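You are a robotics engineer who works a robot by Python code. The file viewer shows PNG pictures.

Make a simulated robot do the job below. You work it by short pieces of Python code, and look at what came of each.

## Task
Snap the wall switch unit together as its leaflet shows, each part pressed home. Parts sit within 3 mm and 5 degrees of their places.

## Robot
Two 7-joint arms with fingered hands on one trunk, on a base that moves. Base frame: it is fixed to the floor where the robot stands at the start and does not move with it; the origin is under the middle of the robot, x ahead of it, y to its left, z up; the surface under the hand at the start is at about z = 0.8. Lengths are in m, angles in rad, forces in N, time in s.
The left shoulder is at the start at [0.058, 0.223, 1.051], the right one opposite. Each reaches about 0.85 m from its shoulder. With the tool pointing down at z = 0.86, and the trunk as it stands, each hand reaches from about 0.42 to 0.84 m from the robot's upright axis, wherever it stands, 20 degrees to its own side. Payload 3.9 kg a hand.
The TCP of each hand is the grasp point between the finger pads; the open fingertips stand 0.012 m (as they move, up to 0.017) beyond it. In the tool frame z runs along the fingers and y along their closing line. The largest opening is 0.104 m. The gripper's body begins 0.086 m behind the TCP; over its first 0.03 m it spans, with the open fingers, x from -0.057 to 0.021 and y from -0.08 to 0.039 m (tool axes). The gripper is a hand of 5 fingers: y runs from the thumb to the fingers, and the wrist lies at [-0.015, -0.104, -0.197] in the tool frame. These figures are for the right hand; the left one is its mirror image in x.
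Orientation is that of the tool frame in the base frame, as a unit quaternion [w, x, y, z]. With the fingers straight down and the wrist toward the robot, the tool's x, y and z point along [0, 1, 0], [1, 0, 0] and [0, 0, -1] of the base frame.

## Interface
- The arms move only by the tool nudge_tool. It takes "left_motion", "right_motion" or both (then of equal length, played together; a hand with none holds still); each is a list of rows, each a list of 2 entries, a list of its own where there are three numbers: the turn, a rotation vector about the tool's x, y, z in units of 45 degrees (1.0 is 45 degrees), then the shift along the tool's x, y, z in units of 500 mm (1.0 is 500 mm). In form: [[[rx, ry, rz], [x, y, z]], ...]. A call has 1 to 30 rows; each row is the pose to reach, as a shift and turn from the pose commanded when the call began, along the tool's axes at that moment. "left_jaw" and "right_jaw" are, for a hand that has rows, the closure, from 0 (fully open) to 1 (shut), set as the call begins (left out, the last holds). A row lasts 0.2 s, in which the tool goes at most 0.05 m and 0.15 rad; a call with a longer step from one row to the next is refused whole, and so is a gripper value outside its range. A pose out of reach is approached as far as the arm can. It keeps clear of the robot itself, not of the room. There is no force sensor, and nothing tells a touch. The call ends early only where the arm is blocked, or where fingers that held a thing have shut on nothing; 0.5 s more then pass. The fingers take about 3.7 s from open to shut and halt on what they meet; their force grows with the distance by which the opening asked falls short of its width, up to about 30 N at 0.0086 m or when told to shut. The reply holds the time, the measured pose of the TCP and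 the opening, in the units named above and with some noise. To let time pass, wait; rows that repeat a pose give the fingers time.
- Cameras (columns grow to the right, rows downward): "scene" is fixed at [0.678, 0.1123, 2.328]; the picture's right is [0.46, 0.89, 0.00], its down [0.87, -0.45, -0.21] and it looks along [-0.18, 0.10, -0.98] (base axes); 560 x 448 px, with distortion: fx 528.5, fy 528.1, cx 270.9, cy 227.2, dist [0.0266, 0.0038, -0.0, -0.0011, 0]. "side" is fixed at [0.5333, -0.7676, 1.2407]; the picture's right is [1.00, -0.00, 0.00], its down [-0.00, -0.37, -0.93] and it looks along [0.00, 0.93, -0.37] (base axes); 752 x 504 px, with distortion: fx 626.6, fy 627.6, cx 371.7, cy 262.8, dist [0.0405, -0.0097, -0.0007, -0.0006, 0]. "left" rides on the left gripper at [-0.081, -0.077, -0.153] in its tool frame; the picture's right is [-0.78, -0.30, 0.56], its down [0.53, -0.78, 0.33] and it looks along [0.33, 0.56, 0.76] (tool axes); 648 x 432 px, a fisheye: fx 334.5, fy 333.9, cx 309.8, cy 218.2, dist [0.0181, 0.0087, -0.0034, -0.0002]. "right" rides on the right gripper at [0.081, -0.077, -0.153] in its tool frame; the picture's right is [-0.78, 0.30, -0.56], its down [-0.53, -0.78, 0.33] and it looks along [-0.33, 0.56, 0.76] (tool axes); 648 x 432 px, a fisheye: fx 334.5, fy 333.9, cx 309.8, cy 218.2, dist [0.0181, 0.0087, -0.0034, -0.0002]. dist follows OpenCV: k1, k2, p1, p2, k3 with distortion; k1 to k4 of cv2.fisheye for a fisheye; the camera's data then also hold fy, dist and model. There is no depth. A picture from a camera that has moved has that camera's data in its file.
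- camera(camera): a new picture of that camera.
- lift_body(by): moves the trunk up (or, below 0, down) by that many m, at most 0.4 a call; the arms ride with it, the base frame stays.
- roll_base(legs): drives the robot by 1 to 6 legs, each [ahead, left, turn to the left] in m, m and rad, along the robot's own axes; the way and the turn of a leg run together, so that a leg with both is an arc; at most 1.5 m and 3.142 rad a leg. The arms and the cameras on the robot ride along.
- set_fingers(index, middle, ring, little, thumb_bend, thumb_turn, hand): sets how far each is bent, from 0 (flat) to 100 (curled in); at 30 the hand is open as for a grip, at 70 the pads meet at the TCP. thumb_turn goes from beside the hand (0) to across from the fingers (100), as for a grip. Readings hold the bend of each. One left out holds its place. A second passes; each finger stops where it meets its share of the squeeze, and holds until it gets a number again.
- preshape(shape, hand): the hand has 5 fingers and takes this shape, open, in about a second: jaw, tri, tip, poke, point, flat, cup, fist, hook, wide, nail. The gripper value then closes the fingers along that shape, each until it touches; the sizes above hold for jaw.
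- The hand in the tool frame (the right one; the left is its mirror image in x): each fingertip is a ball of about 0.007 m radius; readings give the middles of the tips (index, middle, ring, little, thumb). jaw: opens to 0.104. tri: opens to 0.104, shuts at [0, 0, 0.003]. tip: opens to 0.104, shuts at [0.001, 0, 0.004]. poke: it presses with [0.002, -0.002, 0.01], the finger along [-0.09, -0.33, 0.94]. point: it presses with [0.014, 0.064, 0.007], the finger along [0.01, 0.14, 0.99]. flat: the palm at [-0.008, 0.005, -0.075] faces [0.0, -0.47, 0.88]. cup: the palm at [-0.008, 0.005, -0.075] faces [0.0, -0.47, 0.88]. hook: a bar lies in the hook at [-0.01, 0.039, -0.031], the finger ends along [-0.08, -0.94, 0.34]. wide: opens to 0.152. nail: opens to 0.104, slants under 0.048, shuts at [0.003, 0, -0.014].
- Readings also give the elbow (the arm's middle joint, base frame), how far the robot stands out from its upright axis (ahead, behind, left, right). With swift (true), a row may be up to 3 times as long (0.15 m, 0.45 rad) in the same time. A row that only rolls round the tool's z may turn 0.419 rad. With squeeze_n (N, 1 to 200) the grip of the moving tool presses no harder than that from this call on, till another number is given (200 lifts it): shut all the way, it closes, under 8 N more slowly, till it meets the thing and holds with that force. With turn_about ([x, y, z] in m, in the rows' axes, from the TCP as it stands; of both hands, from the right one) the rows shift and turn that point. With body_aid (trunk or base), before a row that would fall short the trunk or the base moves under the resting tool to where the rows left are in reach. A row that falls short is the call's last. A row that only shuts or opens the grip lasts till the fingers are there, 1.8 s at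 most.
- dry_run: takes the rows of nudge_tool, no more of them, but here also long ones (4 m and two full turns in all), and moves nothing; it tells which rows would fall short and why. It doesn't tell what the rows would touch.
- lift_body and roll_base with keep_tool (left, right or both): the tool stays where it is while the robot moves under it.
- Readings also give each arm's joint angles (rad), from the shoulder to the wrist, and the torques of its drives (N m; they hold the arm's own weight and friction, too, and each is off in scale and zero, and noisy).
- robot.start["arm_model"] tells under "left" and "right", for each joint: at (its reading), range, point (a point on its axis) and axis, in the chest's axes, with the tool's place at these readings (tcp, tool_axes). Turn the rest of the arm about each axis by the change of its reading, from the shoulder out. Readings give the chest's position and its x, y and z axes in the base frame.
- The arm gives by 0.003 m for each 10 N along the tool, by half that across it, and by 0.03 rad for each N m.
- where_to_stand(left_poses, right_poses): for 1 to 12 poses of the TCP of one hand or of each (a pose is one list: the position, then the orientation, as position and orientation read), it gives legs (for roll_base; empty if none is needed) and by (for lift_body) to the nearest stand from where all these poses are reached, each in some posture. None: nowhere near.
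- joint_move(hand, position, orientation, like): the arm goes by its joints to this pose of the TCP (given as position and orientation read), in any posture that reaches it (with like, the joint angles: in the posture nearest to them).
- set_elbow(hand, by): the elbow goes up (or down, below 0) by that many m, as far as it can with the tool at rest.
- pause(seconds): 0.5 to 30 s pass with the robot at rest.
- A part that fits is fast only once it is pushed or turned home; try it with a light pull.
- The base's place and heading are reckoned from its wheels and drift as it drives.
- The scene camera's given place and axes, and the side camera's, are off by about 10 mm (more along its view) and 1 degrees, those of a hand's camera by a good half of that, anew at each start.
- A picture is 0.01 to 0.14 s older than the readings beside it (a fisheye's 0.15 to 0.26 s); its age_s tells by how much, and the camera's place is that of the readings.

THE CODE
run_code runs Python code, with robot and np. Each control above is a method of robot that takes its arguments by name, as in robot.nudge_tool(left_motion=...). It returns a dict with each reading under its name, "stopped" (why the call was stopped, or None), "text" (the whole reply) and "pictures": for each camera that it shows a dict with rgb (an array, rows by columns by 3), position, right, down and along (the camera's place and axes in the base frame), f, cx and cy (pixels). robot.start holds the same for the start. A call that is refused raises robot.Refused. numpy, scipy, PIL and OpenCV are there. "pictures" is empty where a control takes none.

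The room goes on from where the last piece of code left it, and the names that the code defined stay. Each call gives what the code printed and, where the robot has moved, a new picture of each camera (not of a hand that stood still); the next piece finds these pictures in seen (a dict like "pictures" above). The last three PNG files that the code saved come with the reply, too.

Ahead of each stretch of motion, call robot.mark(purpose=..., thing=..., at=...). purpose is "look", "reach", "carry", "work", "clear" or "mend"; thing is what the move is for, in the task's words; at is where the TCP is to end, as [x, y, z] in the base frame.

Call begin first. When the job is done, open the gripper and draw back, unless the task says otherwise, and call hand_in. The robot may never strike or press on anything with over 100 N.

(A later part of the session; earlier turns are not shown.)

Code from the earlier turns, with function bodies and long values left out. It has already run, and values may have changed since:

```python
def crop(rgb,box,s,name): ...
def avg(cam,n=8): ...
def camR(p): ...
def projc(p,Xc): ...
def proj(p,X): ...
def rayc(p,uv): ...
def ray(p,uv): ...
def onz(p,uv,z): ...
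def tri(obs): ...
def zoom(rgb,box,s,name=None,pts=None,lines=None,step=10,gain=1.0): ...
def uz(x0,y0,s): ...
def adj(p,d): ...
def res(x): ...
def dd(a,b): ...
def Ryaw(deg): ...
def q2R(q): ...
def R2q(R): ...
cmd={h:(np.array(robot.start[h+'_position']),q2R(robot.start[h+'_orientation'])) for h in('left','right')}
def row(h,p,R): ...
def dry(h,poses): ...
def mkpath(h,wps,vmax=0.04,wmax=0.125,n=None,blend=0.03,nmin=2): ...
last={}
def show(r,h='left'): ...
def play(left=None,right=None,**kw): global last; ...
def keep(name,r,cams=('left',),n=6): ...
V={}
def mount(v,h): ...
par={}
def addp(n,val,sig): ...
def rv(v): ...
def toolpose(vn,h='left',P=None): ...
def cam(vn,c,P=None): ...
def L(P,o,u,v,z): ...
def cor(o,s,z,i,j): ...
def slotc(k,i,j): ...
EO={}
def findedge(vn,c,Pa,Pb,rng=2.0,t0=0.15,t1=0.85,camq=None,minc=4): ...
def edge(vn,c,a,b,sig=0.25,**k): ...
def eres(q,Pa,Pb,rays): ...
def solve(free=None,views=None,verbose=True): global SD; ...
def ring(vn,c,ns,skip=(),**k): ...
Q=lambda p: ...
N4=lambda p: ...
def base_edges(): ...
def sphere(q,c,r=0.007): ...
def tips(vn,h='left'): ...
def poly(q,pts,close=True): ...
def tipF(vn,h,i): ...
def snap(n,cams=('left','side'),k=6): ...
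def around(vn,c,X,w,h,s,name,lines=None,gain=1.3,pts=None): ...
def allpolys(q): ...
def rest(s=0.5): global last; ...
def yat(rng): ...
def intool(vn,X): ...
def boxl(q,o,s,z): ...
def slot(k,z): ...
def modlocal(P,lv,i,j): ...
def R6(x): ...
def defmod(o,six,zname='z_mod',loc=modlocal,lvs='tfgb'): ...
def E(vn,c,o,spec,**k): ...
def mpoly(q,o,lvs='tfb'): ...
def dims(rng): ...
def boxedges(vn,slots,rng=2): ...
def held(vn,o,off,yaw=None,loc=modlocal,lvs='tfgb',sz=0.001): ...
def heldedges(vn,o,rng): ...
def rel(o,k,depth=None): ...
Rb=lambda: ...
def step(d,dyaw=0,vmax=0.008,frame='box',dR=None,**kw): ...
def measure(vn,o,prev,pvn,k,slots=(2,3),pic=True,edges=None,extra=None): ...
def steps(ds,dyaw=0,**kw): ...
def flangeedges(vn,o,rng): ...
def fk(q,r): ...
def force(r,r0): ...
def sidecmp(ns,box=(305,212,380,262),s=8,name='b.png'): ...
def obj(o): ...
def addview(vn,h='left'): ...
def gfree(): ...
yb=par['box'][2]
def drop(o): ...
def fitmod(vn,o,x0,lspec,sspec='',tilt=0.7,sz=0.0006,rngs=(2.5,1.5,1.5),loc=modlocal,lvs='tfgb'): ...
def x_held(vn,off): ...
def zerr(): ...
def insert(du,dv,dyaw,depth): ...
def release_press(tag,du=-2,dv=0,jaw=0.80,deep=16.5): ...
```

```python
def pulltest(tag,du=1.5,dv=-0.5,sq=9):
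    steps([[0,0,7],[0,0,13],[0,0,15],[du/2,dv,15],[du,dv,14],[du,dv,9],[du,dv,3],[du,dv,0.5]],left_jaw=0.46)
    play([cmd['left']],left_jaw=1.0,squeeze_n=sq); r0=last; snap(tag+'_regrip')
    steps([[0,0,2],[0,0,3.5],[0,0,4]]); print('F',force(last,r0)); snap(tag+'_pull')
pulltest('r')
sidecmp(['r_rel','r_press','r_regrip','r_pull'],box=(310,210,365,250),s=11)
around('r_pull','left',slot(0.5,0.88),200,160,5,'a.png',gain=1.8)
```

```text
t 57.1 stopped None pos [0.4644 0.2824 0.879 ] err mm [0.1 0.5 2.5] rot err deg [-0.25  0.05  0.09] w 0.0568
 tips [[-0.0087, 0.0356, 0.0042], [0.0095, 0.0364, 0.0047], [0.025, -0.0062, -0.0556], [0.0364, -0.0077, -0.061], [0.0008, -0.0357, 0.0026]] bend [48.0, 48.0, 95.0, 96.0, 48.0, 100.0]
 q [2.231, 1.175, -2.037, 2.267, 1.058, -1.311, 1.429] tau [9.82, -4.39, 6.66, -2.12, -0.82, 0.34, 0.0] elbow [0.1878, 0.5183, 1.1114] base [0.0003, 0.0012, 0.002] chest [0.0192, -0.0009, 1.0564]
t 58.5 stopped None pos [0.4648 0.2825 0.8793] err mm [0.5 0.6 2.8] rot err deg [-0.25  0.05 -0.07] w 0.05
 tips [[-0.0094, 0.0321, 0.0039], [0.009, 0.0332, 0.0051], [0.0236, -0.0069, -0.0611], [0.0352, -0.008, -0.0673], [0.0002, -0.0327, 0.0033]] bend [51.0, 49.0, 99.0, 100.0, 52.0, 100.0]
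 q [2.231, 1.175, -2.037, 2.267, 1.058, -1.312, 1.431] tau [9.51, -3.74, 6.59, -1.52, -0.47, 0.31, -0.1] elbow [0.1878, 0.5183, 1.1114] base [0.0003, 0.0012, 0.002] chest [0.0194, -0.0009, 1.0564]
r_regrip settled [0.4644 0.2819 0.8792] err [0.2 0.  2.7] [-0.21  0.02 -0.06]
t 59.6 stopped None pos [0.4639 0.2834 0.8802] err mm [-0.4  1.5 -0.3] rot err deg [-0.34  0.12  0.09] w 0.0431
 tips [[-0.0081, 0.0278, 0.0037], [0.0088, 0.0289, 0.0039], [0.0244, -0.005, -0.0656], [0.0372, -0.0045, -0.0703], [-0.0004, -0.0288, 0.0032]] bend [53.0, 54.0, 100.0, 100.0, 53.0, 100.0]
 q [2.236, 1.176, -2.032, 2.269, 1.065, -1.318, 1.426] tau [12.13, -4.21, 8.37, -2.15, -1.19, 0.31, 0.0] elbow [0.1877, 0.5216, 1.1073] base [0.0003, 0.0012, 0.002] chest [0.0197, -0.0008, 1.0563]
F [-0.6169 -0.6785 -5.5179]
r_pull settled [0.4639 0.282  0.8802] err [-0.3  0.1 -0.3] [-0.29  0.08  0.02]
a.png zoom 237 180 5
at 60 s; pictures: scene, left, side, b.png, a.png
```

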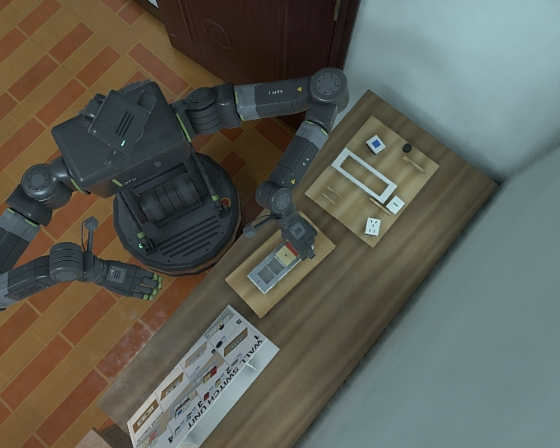

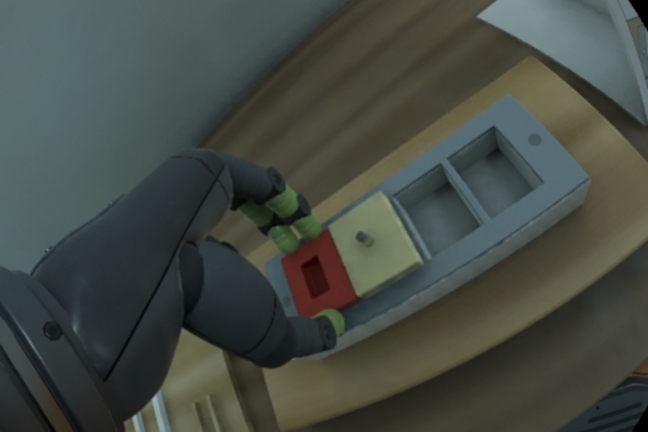

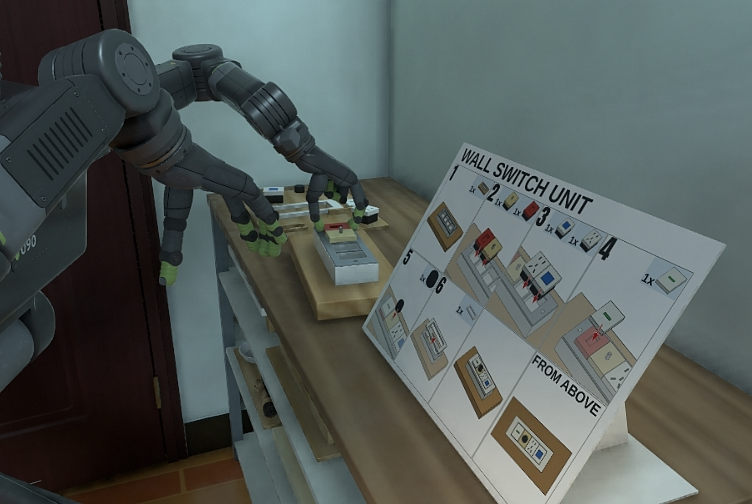

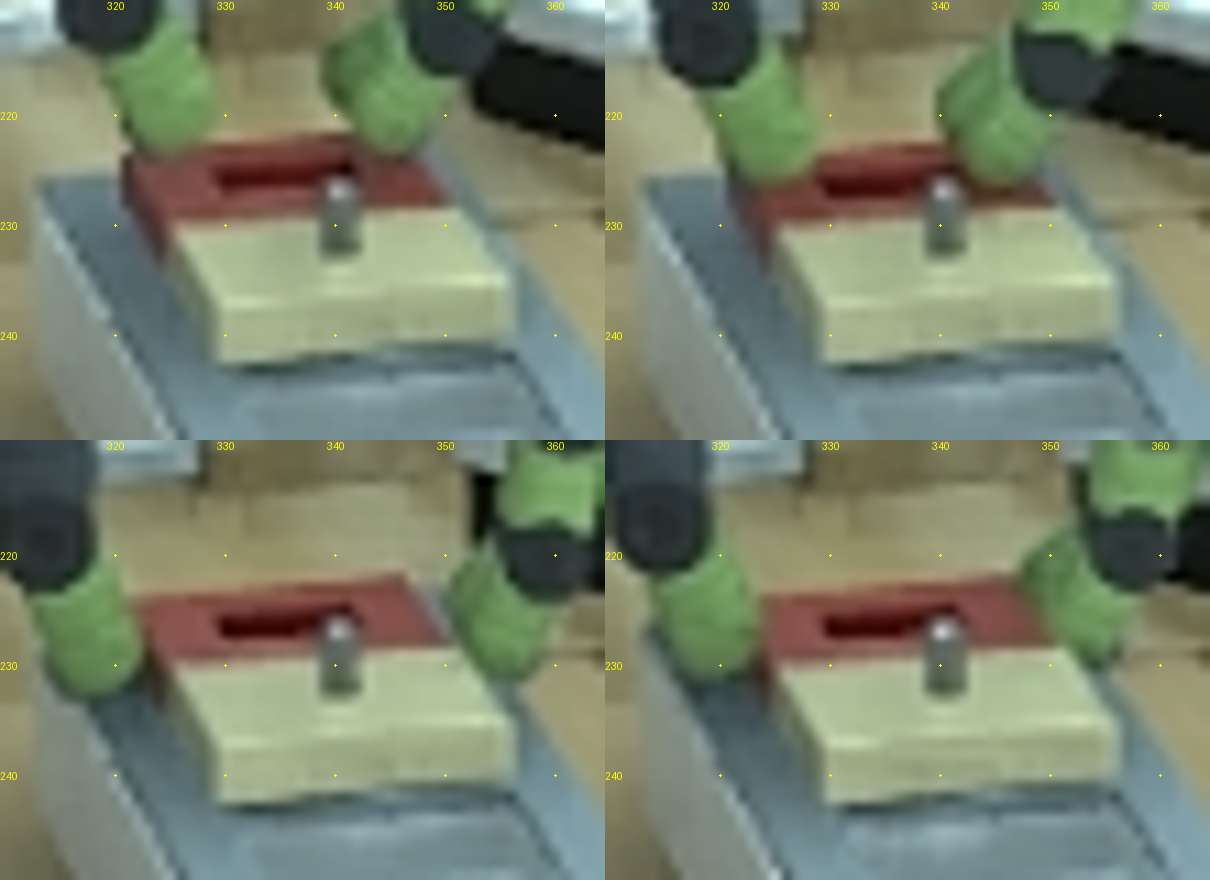

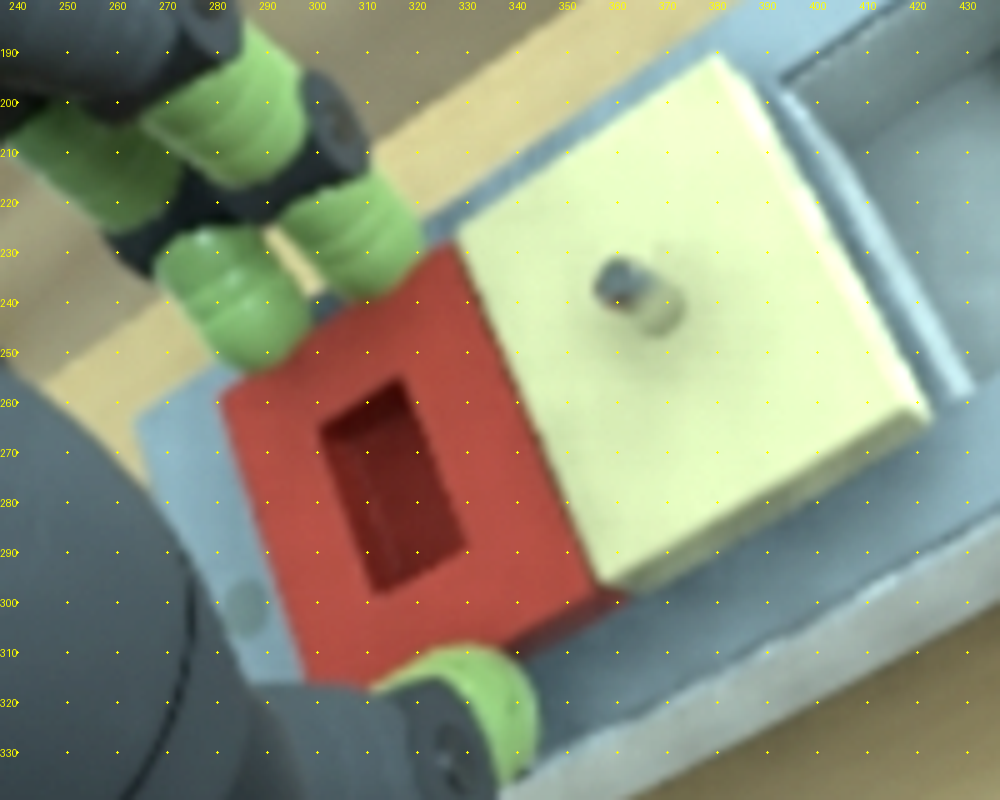

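```python
g,yw=obj('socket')
robot.mark(purpose='reach',thing='socket module',at=g.round(4).tolist())
p0,R0=cmd['left']
pl=[(p0-[0,0,0.0015],R0),(p0-[0,0,0.001],R0)]+mkpath('left',[(p0+[0,0,0.035],R0),(g+[-0.004,-0.03,0.062],yw+4),(g+[0.001,-0.001,0.035],yw)],vmax=0.035,blend=0.018)
print(len(pl)); print(np.array([p for p,R in pl])); play(pl,left_jaw=0.37,squeeze_n=200); rest(); snap('s_hover',('left','side','scene'))
q=cam('s_hover','left')
zoom(V['s_hover']['left']['rgb'],(200,100,640,432),3,'a.png',lines=allpolys(q)[1:],step=0)
```

```text
14
[[0.4643 0.2819 0.879 ]
 [0.4643 0.2819 0.8795]
 [0.4643 0.2819 0.8914]
 [0.4648 0.2847 0.9094]
 [0.4694 0.3062 0.9136]
 [0.4749 0.3323 0.9115]
 [0.4804 0.3585 0.9094]
 [0.4859 0.3846 0.9073]
 [0.4914 0.4108 0.9052]
 [0.4969 0.4369 0.9031]
 [0.5024 0.4631 0.901 ]
 [0.5076 0.4885 0.8935]
 [0.5104 0.5045 0.8798]
 [0.5117 0.5123 0.8724]]
t 63.7 stopped None pos [0.5113 0.5138 0.875 ] err mm [-0.4  1.5  2.6] rot err deg [-0.1   0.21 -0.03] w 0.0648
 tips [[-0.0086, 0.039, 0.0045], [0.0102, 0.0402, 0.0041], [0.025, -0.0069, -0.0555], [0.0368, -0.0078, -0.0625], [-0.0003, -0.0403, 0.0031]] bend [45.0, 45.0, 95.0, 96.0, 45.0, 99.0]
 q [2.15, 1.36, -2.023, 1.272, 2.168, -1.122, -0.935] tau [10.88, -5.45, 7.74, -1.33, 0.43, 0.69, 0.01] elbow [0.1387, 0.542, 1.079] base [0.0003, 0.0012, 0.002] chest [0.0198, 0.0017, 1.0558]
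t 64.2 stopped None pos [0.5113 0.5139 0.8751] err mm [-0.4  1.6  2.7] rot err deg [-0.1   0.21 -0.03] w 0.0648
 tips [[-0.0086, 0.039, 0.0045], [0.0102, 0.0402, 0.0041], [0.025, -0.0069, -0.0555], [0.0368, -0.0078, -0.0625], [-0.0003, -0.0403, 0.0031]] bend [45.0, 45.0, 95.0, 96.0, 45.0, 99.0]
 q [2.15, 1.36, -2.021, 1.272, 2.169, -1.122, -0.935] tau [10.16, -5.74, 7.6, -1.71, 0.51, 0.62, -0.04] elbow [0.1387, 0.542, 1.079] base [0.0003, 0.0012, 0.002] chest [0.0198, 0.0017, 1.0558]
s_hover settled [0.5113 0.5133 0.8743] err [-0.4  1.   1.9] [-0.06  0.17 -0.05]
at 64 s; pictures: scene, left, side, a.png
```

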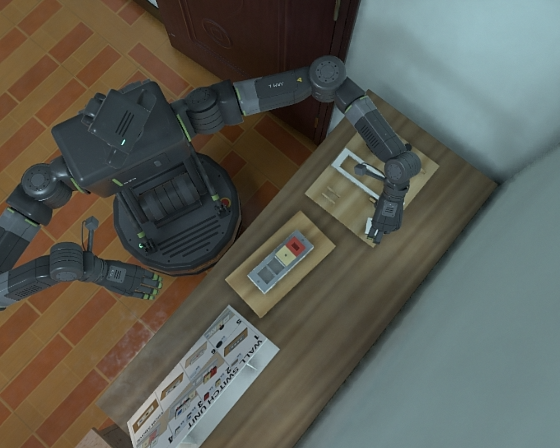

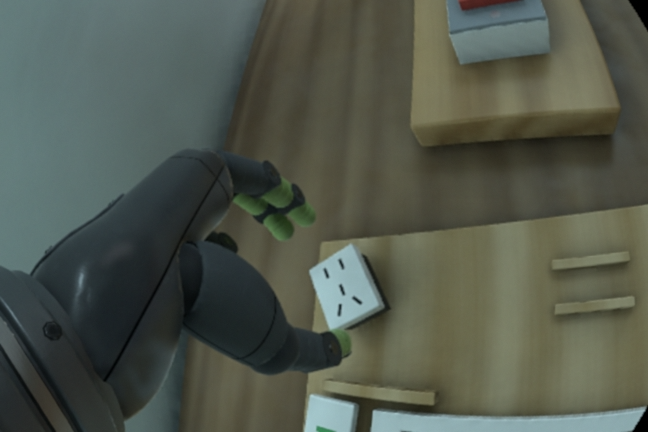

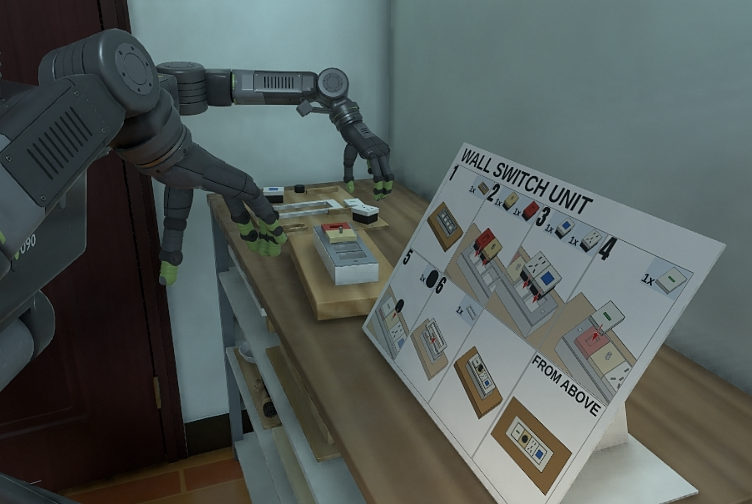

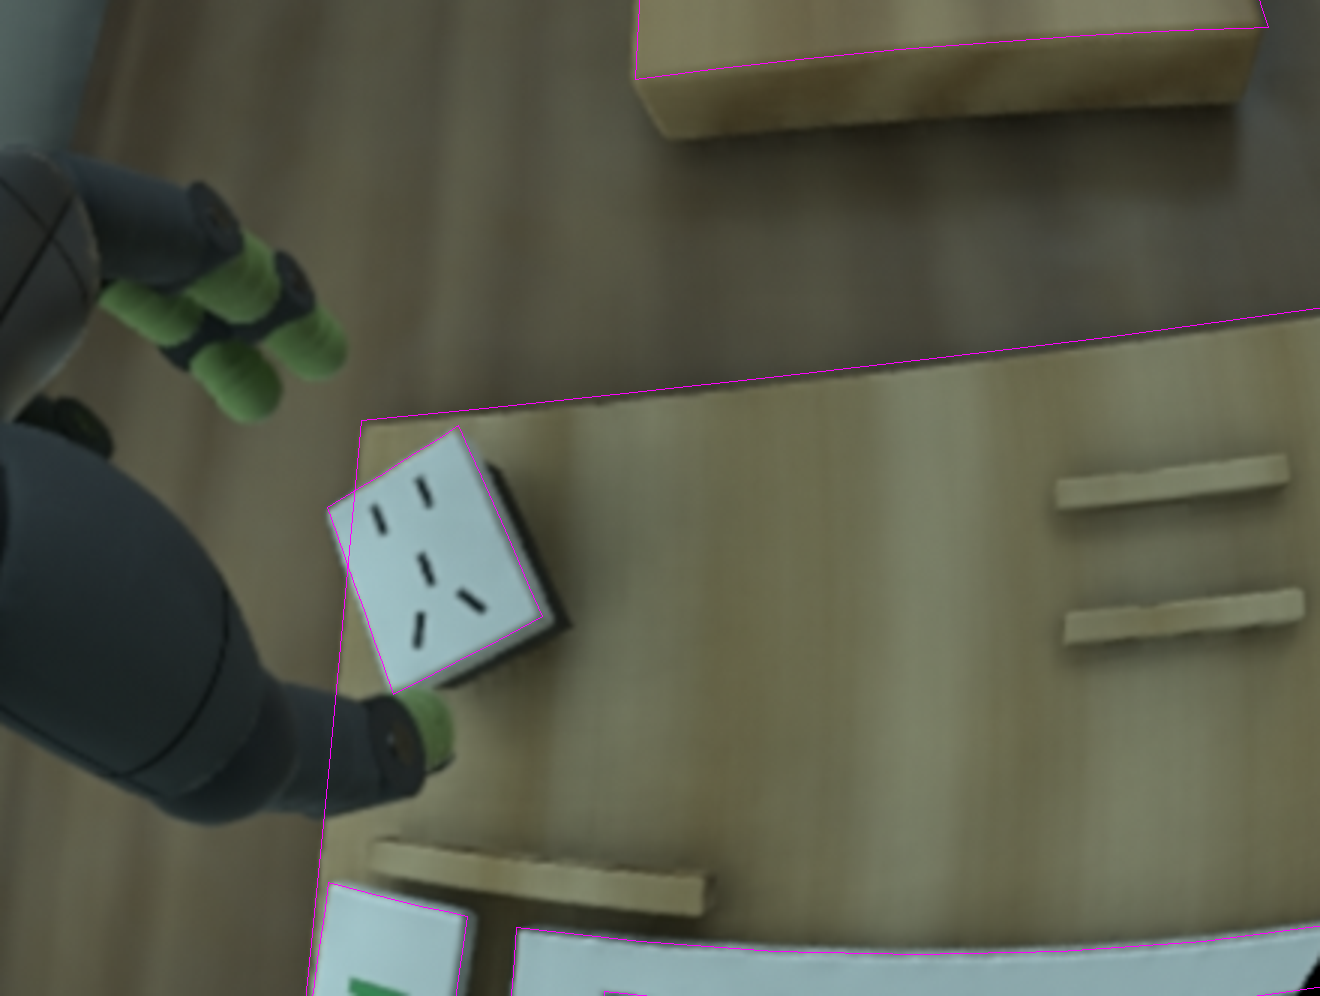

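```python
play(mkpath('left',[((0.5128,0.5112,0.835),yw)],vmax=0.015))
play([cmd['left']],left_jaw=1.0,squeeze_n=15)
snap('s_grip')
around('s_grip','left',obj('socket')[0],170,150,5,'c.png',lambda q:mpoly(q,'socket')[:1],gain=1.3)
assert 0.037<last['left_width']<0.046
tgt=slot(2,0.898)+Rb()@np.array([0.003,-0.0008,0])
robot.mark(purpose='carry',thing='socket module',at=[float(tgt[0]),float(tgt[1]),0.879])
p0=cmd['left'][0]
pl=mkpath('left',[(p0+[0,0,0.05],yw),(tgt+[0.012,0.15,0.04],yb-22),(tgt+[0,0,0.038],yb-0.4),(tgt,yb-0.4)],vmax=0.03,blend=0.018)
print(len(pl)); print(np.array([p for p,R in pl])[-8:])
play(pl); rest()
def locate(vn,slots,extra=None):
    snap(vn)
    for rng in(3.5,1.5):
        boxedges(vn,slots,rng)
        if extra: extra(vn,rng)
        solve(free=['v_'+vn+'left'],views=[vn],verbose=False)
    p,R=toolpose(vn); print('tool',p,'err box frame',(Rb().T@(p-cmd['left'][0])*1000).round(1))
locate('s_rim',(3,))
fitmod('s_rim','sh',x_held('s_rim',[0,-0.0025,0]),'tpp-tpm tpp-tmp,.1,.7 fpm-fmm,.15,.9 fmm-fmp,.05,.35 gpm-bpm,.55,.9','fmm-fpm gpm-bpm,.15,.7 gmp-bmp,.4,.8'); rel('sh',2)
around('s_rim','left',slot(2.5,0.88),240,180,5,'a.png',lambda q:mpoly(q,'sh')+[poly(q,Q('box')),poly(q,Q('s3'))],gain=1.5)
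around('s_rim','side',slot(2,0.88),80,60,10,'b.png')
```

```text
t 65.7 stopped None pos [0.5127 0.5104 0.8361] err mm [-0.1 -0.8  1.1] rot err deg [-0.1   0.21 -0.03] w 0.0648
 tips [[-0.0086, 0.039, 0.0045], [0.0102, 0.0402, 0.0041], [0.025, -0.0069, -0.0555], [0.0368, -0.0078, -0.0625], [-0.0003, -0.0403, 0.0031]] bend [45.0, 45.0, 95.0, 96.0, 45.0, 99.0]
 q [2.053, 1.356, -2.025, 1.279, 2.204, -1.03, -0.984] tau [10.05, -4.01, 7.63, -1.42, 0.41, 0.68, 0.02] elbow [0.1439, 0.5396, 1.0711] base [0.0003, 0.0012, 0.002] chest [0.0198, 0.0017, 1.0558]
t 67.5 stopped None pos [0.5126 0.5105 0.836 ] err mm [-0.2 -0.7  1. ] rot err deg [-0.1   0.21 -0.03] w 0.0412
 tips [[-0.0084, 0.0274, 0.0039], [0.0079, 0.0266, 0.0039], [0.0248, -0.007, -0.0607], [0.035, -0.0072, -0.0665], [0.0002, -0.0296, 0.0034]] bend [55.0, 55.0, 98.0, 99.0, 55.0, 100.0]
 q [2.053, 1.358, -2.025, 1.279, 2.203, -1.03, -0.983] tau [9.97, -4.7, 7.65, -1.69, 0.53, 0.62, -0.03] elbow [0.1439, 0.5396, 1.0711] base [0.0003, 0.0012, 0.002] chest [0.0199, 0.0017, 1.0558]
s_grip settled [0.5123 0.5103 0.8363] err [-0.5 -0.9  1.3] [-0.09  0.18 -0.05]
c.png zoom 223 205 5
16
[[0.4962 0.342  0.9378]
 [0.494  0.3135 0.9374]
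 [0.4917 0.285  0.937 ]
 [0.4894 0.2564 0.9366]
 [0.4871 0.2279 0.9363]
 [0.4857 0.2097 0.9256]
 [0.4856 0.2088 0.9075]
 [0.4856 0.2088 0.898 ]]
t 71.9 stopped None pos [0.4865 0.2098 0.9004] err mm [0.9 1.  2.4] rot err deg [-0.02  0.16  0.15] w 0.0406
 tips [[-0.0084, 0.0274, 0.0039], [0.0094, 0.0267, 0.0035], [0.0248, -0.005, -0.0664], [0.0366, -0.0052, -0.07], [0.0002, -0.0296, 0.0034]] bend [55.0, 55.0, 100.0, 100.0, 55.0, 100.0]
 q [2.286, 0.883, -2.047, 2.185, 1.164, -1.325, 1.607] tau [11.91, -2.57, 6.68, -2.97, -0.8, 0.24, -0.05] elbow [0.2534, 0.4696, 1.1565] base [0.0003, 0.0012, 0.002] chest [0.0208, 0.0008, 1.0572]
t 72.4 stopped None pos [0.4866 0.2098 0.9003] err mm [1.  1.  2.3] rot err deg [-0.02  0.16  0.15] w 0.0406
 tips [[-0.0084, 0.0274, 0.0039], [0.0094, 0.0267, 0.0035], [0.0248, -0.005, -0.0664], [0.0366, -0.0052, -0.07], [0.0002, -0.0296, 0.0034]] bend [55.0, 55.0, 100.0, 100.0, 55.0, 100.0]
 q [2.286, 0.883, -2.047, 2.185, 1.164, -1.325, 1.607] tau [12.41, -3.18, 6.82, -2.67, -0.8, 0.12, 0.0] elbow [0.2534, 0.4696, 1.1565] base [0.0003, 0.0012, 0.002] chest [0.0208, 0.0008, 1.0572]
s_rim settled [0.487  0.2083 0.8994] err [ 1.4 -0.5  1.4] [-0.02  0.1   0.1 ]
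cost 33.9
cost 32.8
tool [0.4857 0.2092 0.8987] err box frame [0.2 0.4 0.7]
cost 81.7
cost 100.1
cost 115.0
sh in tool [ 1.  -1.7 -1.7]
top rel [ 1.5  0.6 33.2] bottom rel [0.4 1.1 6.1] yaw -2.11 tilt [0.99 2.39]
a.png zoom 233 180 5
b.png zoom 305 208 10
at 72 s; pictures: scene, left, side, c.png, a.png, b.png
```

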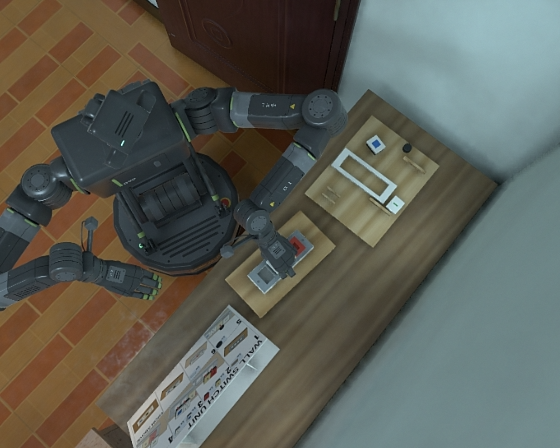

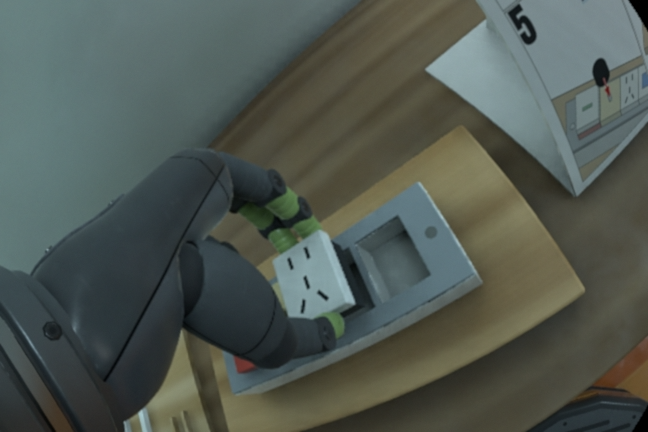

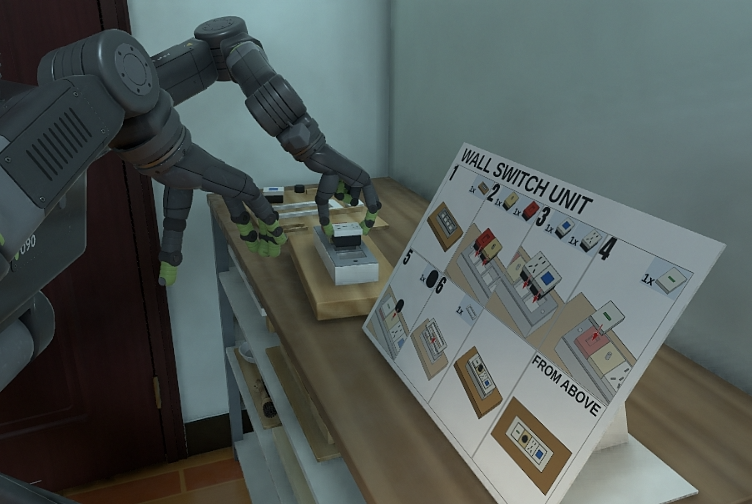

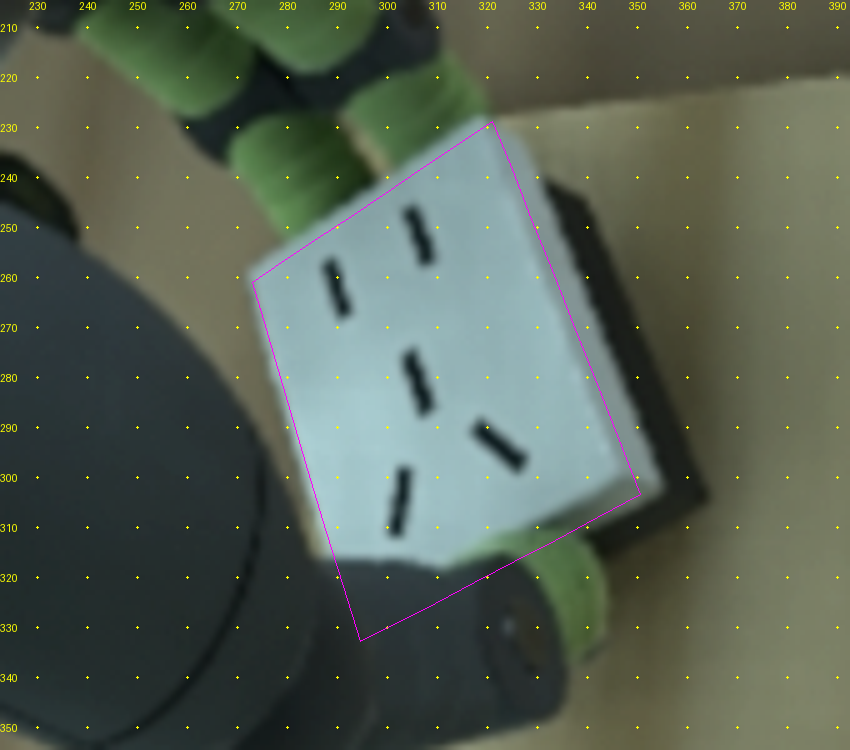

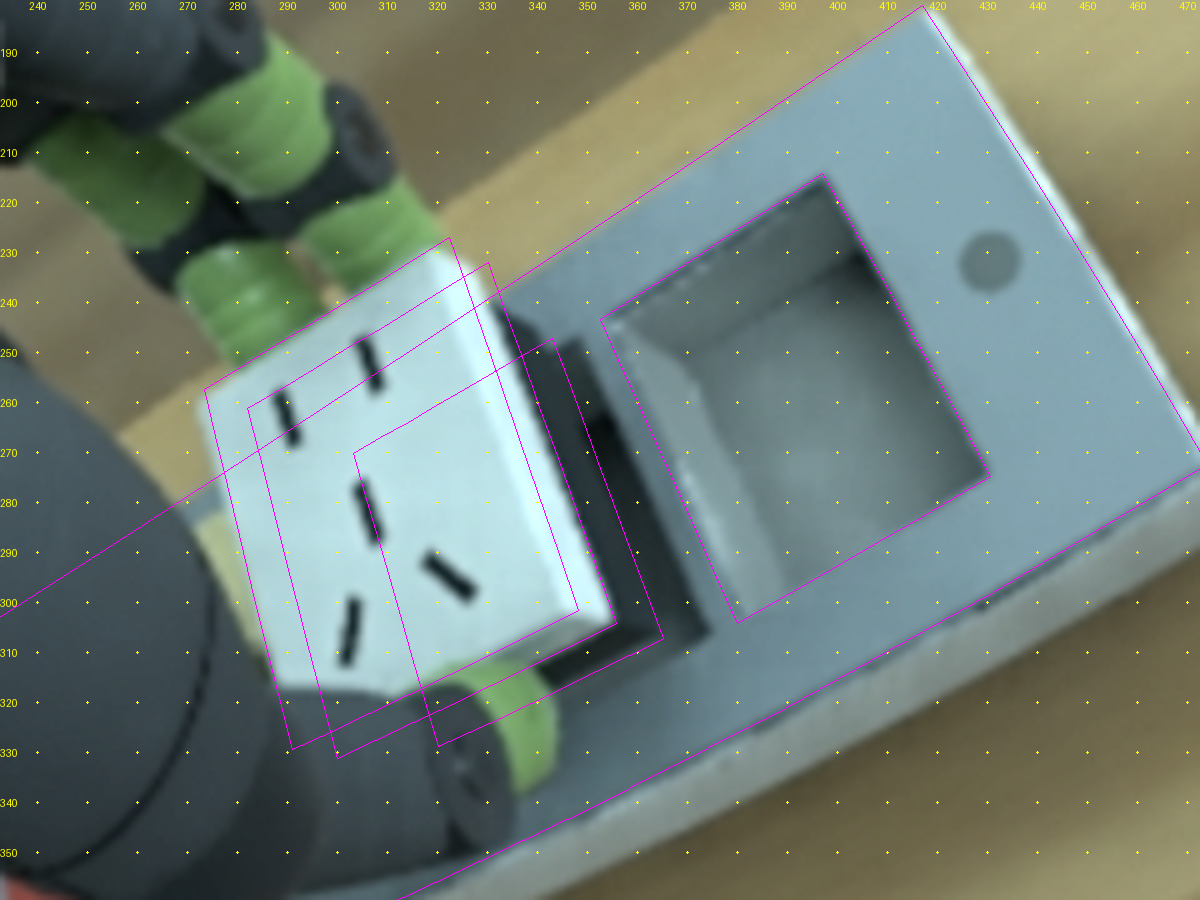

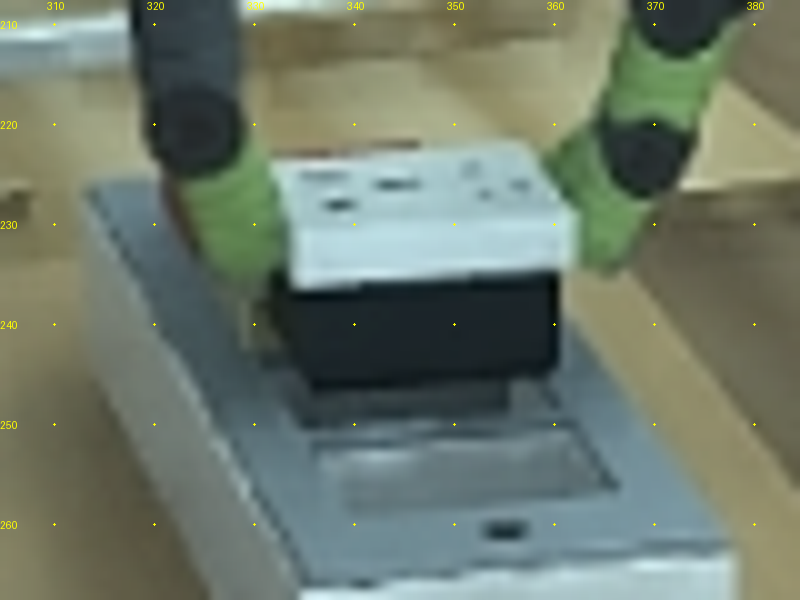

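```python
LS='tpp-tpm tpp-tmp,.1,.7 fpm-fmm,.15,.9 fmm-fmp,.05,.3 gpm-bpm,.55,.9'; SS='fmm-fpm gpm-bpm,.15,.7'
fitmod('s_rim','sh',x_held('s_rim',[0.002,-0.002,-0.0012]),LS+' bmm-bmp,.05,.4',SS+' bmm-bpm',rngs=(2.5,2,1.5)); rel('sh',2)
around('s_rim','left',slot(2.0,0.89),140,130,7,'a.png',lambda q:mpoly(q,'sh')+[poly(q,Q('s2'))],gain=1.5)
```

```text
cost 36.5
cost 37.5
cost 37.7
sh in tool [ 2.1 -2.  -1.2]
top rel [ 1.3  1.7 32.8] bottom rel [1.2 1.3 5.7] yaw -0.91 tilt [-0.9   0.16]
a.png zoom 249 217 7
at 72 s; pictures: a.png
```

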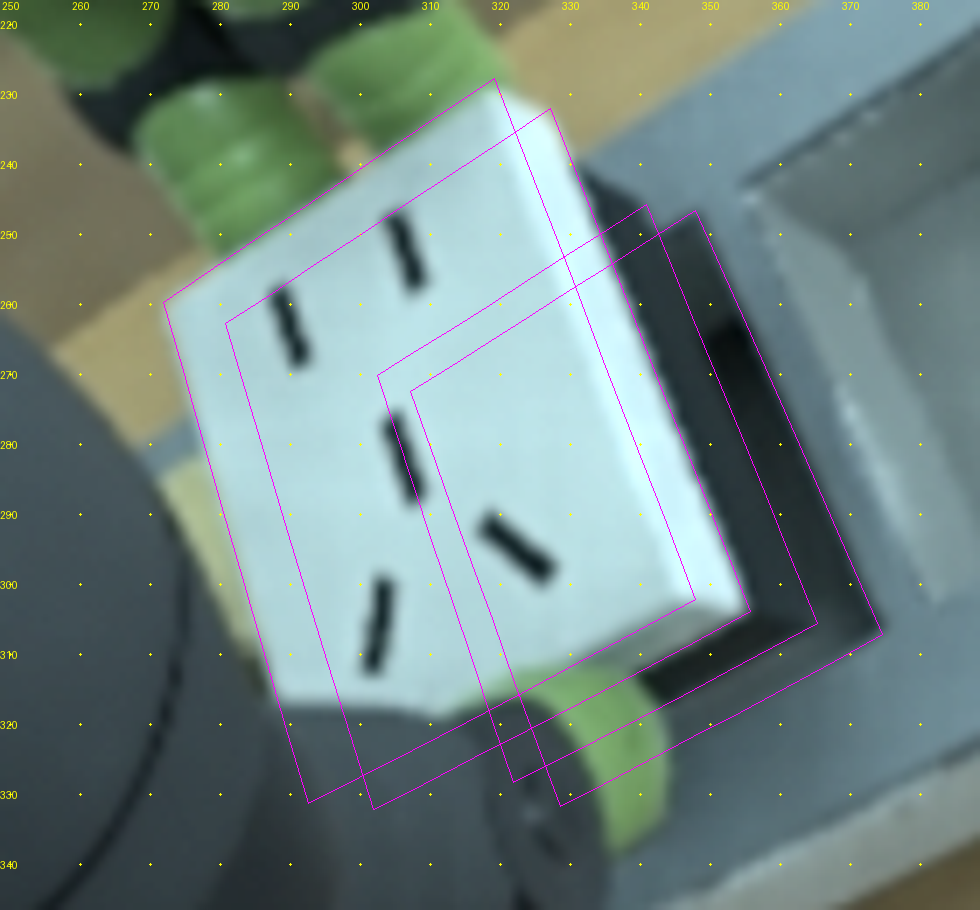

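```python
robot.mark(purpose='work',thing='socket module',at=[0.485,0.207,0.879])
ok=insert(-1.2,-1.6,0.8,20.5); snap('s_in')
sidecmp(['s_rim','s_in']); around('s_in','left',slot(2,0.88),200,160,5,'a.png',gain=1.5)
```

```text
t 73.7 stopped None pos [0.4845 0.208  0.8865] err mm [-0.4  1.1  0.5] rot err deg [-0.09  0.07  0.06] w 0.0393
 tips [[-0.0084, 0.0274, 0.0039], [0.0094, 0.0267, 0.0035], [0.0248, -0.005, -0.0664], [0.0366, -0.0052, -0.07], [0.0002, -0.0296, 0.0034]] bend [55.0, 55.0, 100.0, 100.0, 55.0, 100.0]
 q [2.257, 0.873, -2.054, 2.194, 1.131, -1.328, 1.651] tau [11.67, -3.47, 6.41, -1.61, -0.47, 0.24, 0.01] elbow [0.2574, 0.462, 1.1544] base [0.0003, 0.0012, 0.002] chest [0.0212, 0.0009, 1.0572]
F [1.5119 0.8971 1.085 ]
t 74.7 stopped None pos [0.4845 0.2065 0.879 ] err mm [-0.4 -0.4  1.5] rot err deg [-0.09  0.07  0.06] w 0.0391
 tips [[-0.0084, 0.0274, 0.0039], [0.0094, 0.0267, 0.0035], [0.025, -0.0054, -0.0642], [0.0366, -0.0052, -0.07], [0.0, -0.0298, 0.0032]] bend [54.0, 55.0, 100.0, 100.0, 55.0, 100.0]
 q [2.238, 0.871, -2.061, 2.197, 1.107, -1.323, 1.667] tau [11.68, -3.39, 6.36, -1.64, -0.28, 0.24, -0.06] elbow [0.2582, 0.4624, 1.1488] base [0.0003, 0.0012, 0.002] chest [0.0212, 0.0009, 1.0572]
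F [2.2858 0.8005 0.9319]
s_in settled [0.4848 0.2066 0.8794] err [-0.  -0.3  1.9] [-0.06  0.12  0.04]
a.png zoom 205 199 5
at 75 s; pictures: scene, left, side, b.png, a.png
```

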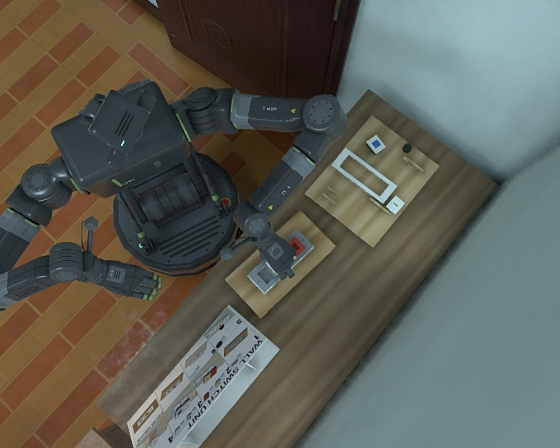

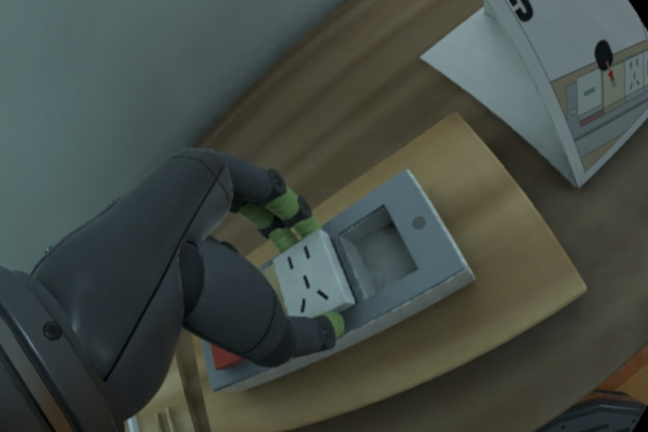

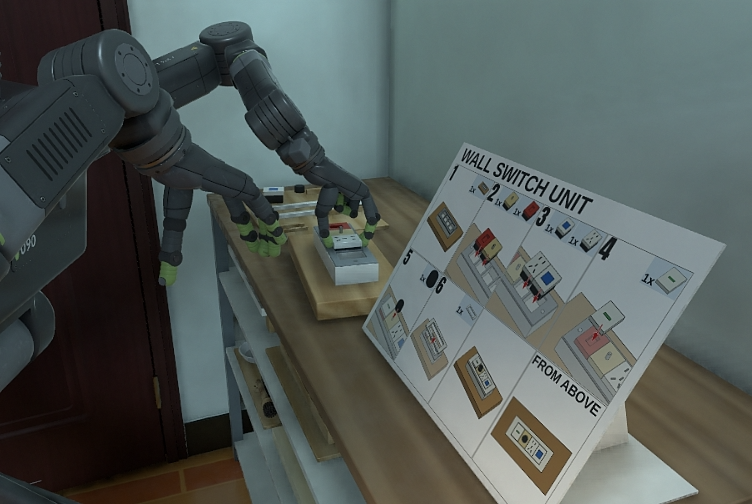

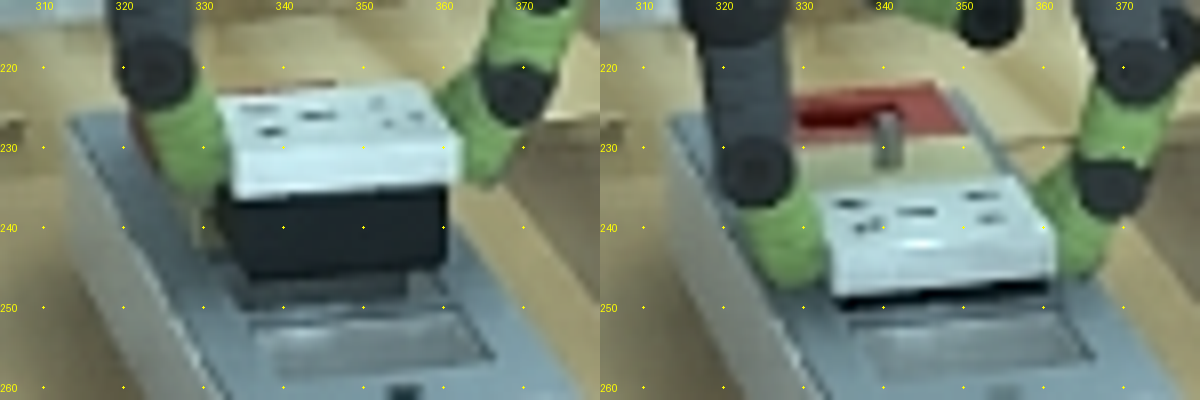

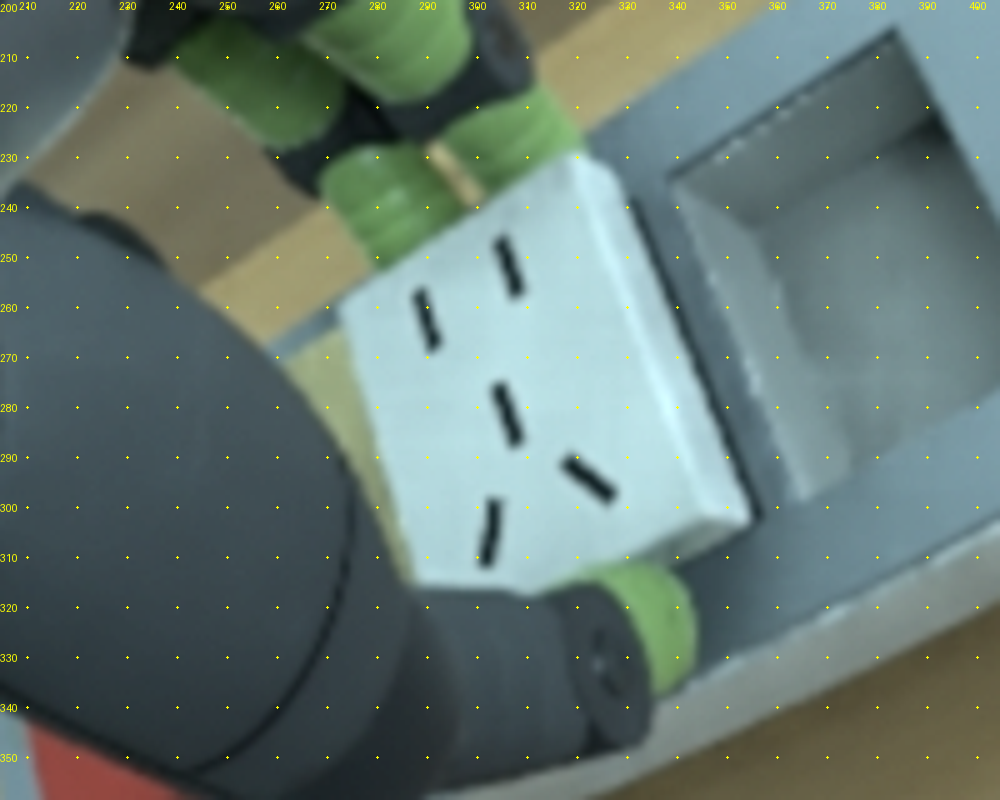

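```python
release_press('s',du=-1.8,dv=1.2,deep=17)
sidecmp(['s_rel','s_press'],box=(318,218,373,258),s=11)
around('s_press','left',slot(2,0.88),200,160,5,'a.png',gain=1.5)
```

```text
t 76.8 stopped None pos [0.4822 0.2079 0.8955] err mm [-0.6  0.3  3. ] rot err deg [-0.09  0.07  0.06] w 0.0548
 tips [[-0.008, 0.034, 0.0043], [0.0088, 0.0336, 0.0038], [0.0242, -0.0079, -0.0556], [0.0357, -0.0076, -0.0625], [-0.0002, -0.0357, 0.0029]] bend [49.0, 49.0, 95.0, 96.0, 49.0, 100.0]
 q [2.267, 0.881, -2.037, 2.197, 1.152, -1.342, 1.639] tau [12.33, -2.69, 6.79, -2.94, -0.7, 0.1, -0.07] elbow [0.2552, 0.4635, 1.154] base [0.0003, 0.0012, 0.002] chest [0.0207, 0.0008, 1.0573]
t 78.1 stopped None pos [0.4824 0.2078 0.8951] err mm [-0.4  0.2  2.6] rot err deg [-0.09  0.07  0.06] w 0.0191
 tips [[-0.0087, 0.0169, 0.0042], [0.0092, 0.0173, 0.0037], [0.0242, -0.0079, -0.0556], [0.0357, -0.0076, -0.0625], [-0.0003, -0.0185, 0.0032]] bend [62.0, 62.0, 95.0, 96.0, 63.0, 100.0]
 q [2.265, 0.88, -2.037, 2.197, 1.15, -1.342, 1.639] tau [12.35, -3.06, 6.67, -2.67, -0.77, 0.14, -0.02] elbow [0.2552, 0.4635, 1.154] base [0.0003, 0.0012, 0.002] chest [0.0208, 0.0008, 1.0572]
s_rel settled [0.4828 0.2075 0.8948] err [-0.  -0.1  2.3] [0.02 0.12 0.05]
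t 79.6 stopped None pos [0.4829 0.208  0.8878] err mm [ 0.4 -0.5 12.3] rot err deg [-0.87 -0.2   0.06] w 0.0236
 tips [[-0.0085, 0.0177, 0.003], [0.009, 0.0169, 0.002], [0.0242, -0.0079, -0.0556], [0.0371, -0.0085, -0.0622], [-0.0001, -0.0204, 0.0036]] bend [63.0, 63.0, 95.0, 96.0, 61.0, 100.0]
 q [2.267, 0.878, -2.068, 2.204, 1.114, -1.321, 1.667] tau [2.5, -2.62, -0.67, -0.13, 1.49, 0.22, -0.2] elbow [0.2544, 0.4621, 1.1573] base [0.0003, 0.0012, 0.002] chest [0.0175, -0.001, 1.0567]
t 80.1 stopped None pos [0.4825 0.2078 0.8877] err mm [-0.  -0.7 12.2] rot err deg [-1.1  -0.32  0.06] w 0.0236
 tips [[-0.0085, 0.0177, 0.003], [0.0098, 0.0156, 0.0034], [0.0248, -0.0068, -0.0583], [0.0361, -0.008, -0.0634], [0.002, -0.0202, 0.0031]] bend [63.0, 65.0, 97.0, 98.0, 61.0, 100.0]
 q [2.265, 0.88, -2.068, 2.21, 1.108, -1.321, 1.67] tau [2.99, -2.64, -0.43, -0.45, 1.15, 0.11, -0.26] elbow [0.2544, 0.4621, 1.1573] base [0.0003, 0.0012, 0.002] chest [0.0173, -0.0011, 1.0567]
F [-0.9877 -0.2281 21.6084]
s_press settled [0.4835 0.2075 0.8872] err [ 0.9 -1.  11.7] [-1.1  -0.35  0.03]
a.png zoom 214 199 5
at 80 s; pictures: scene, left, side, b.png, a.png
```

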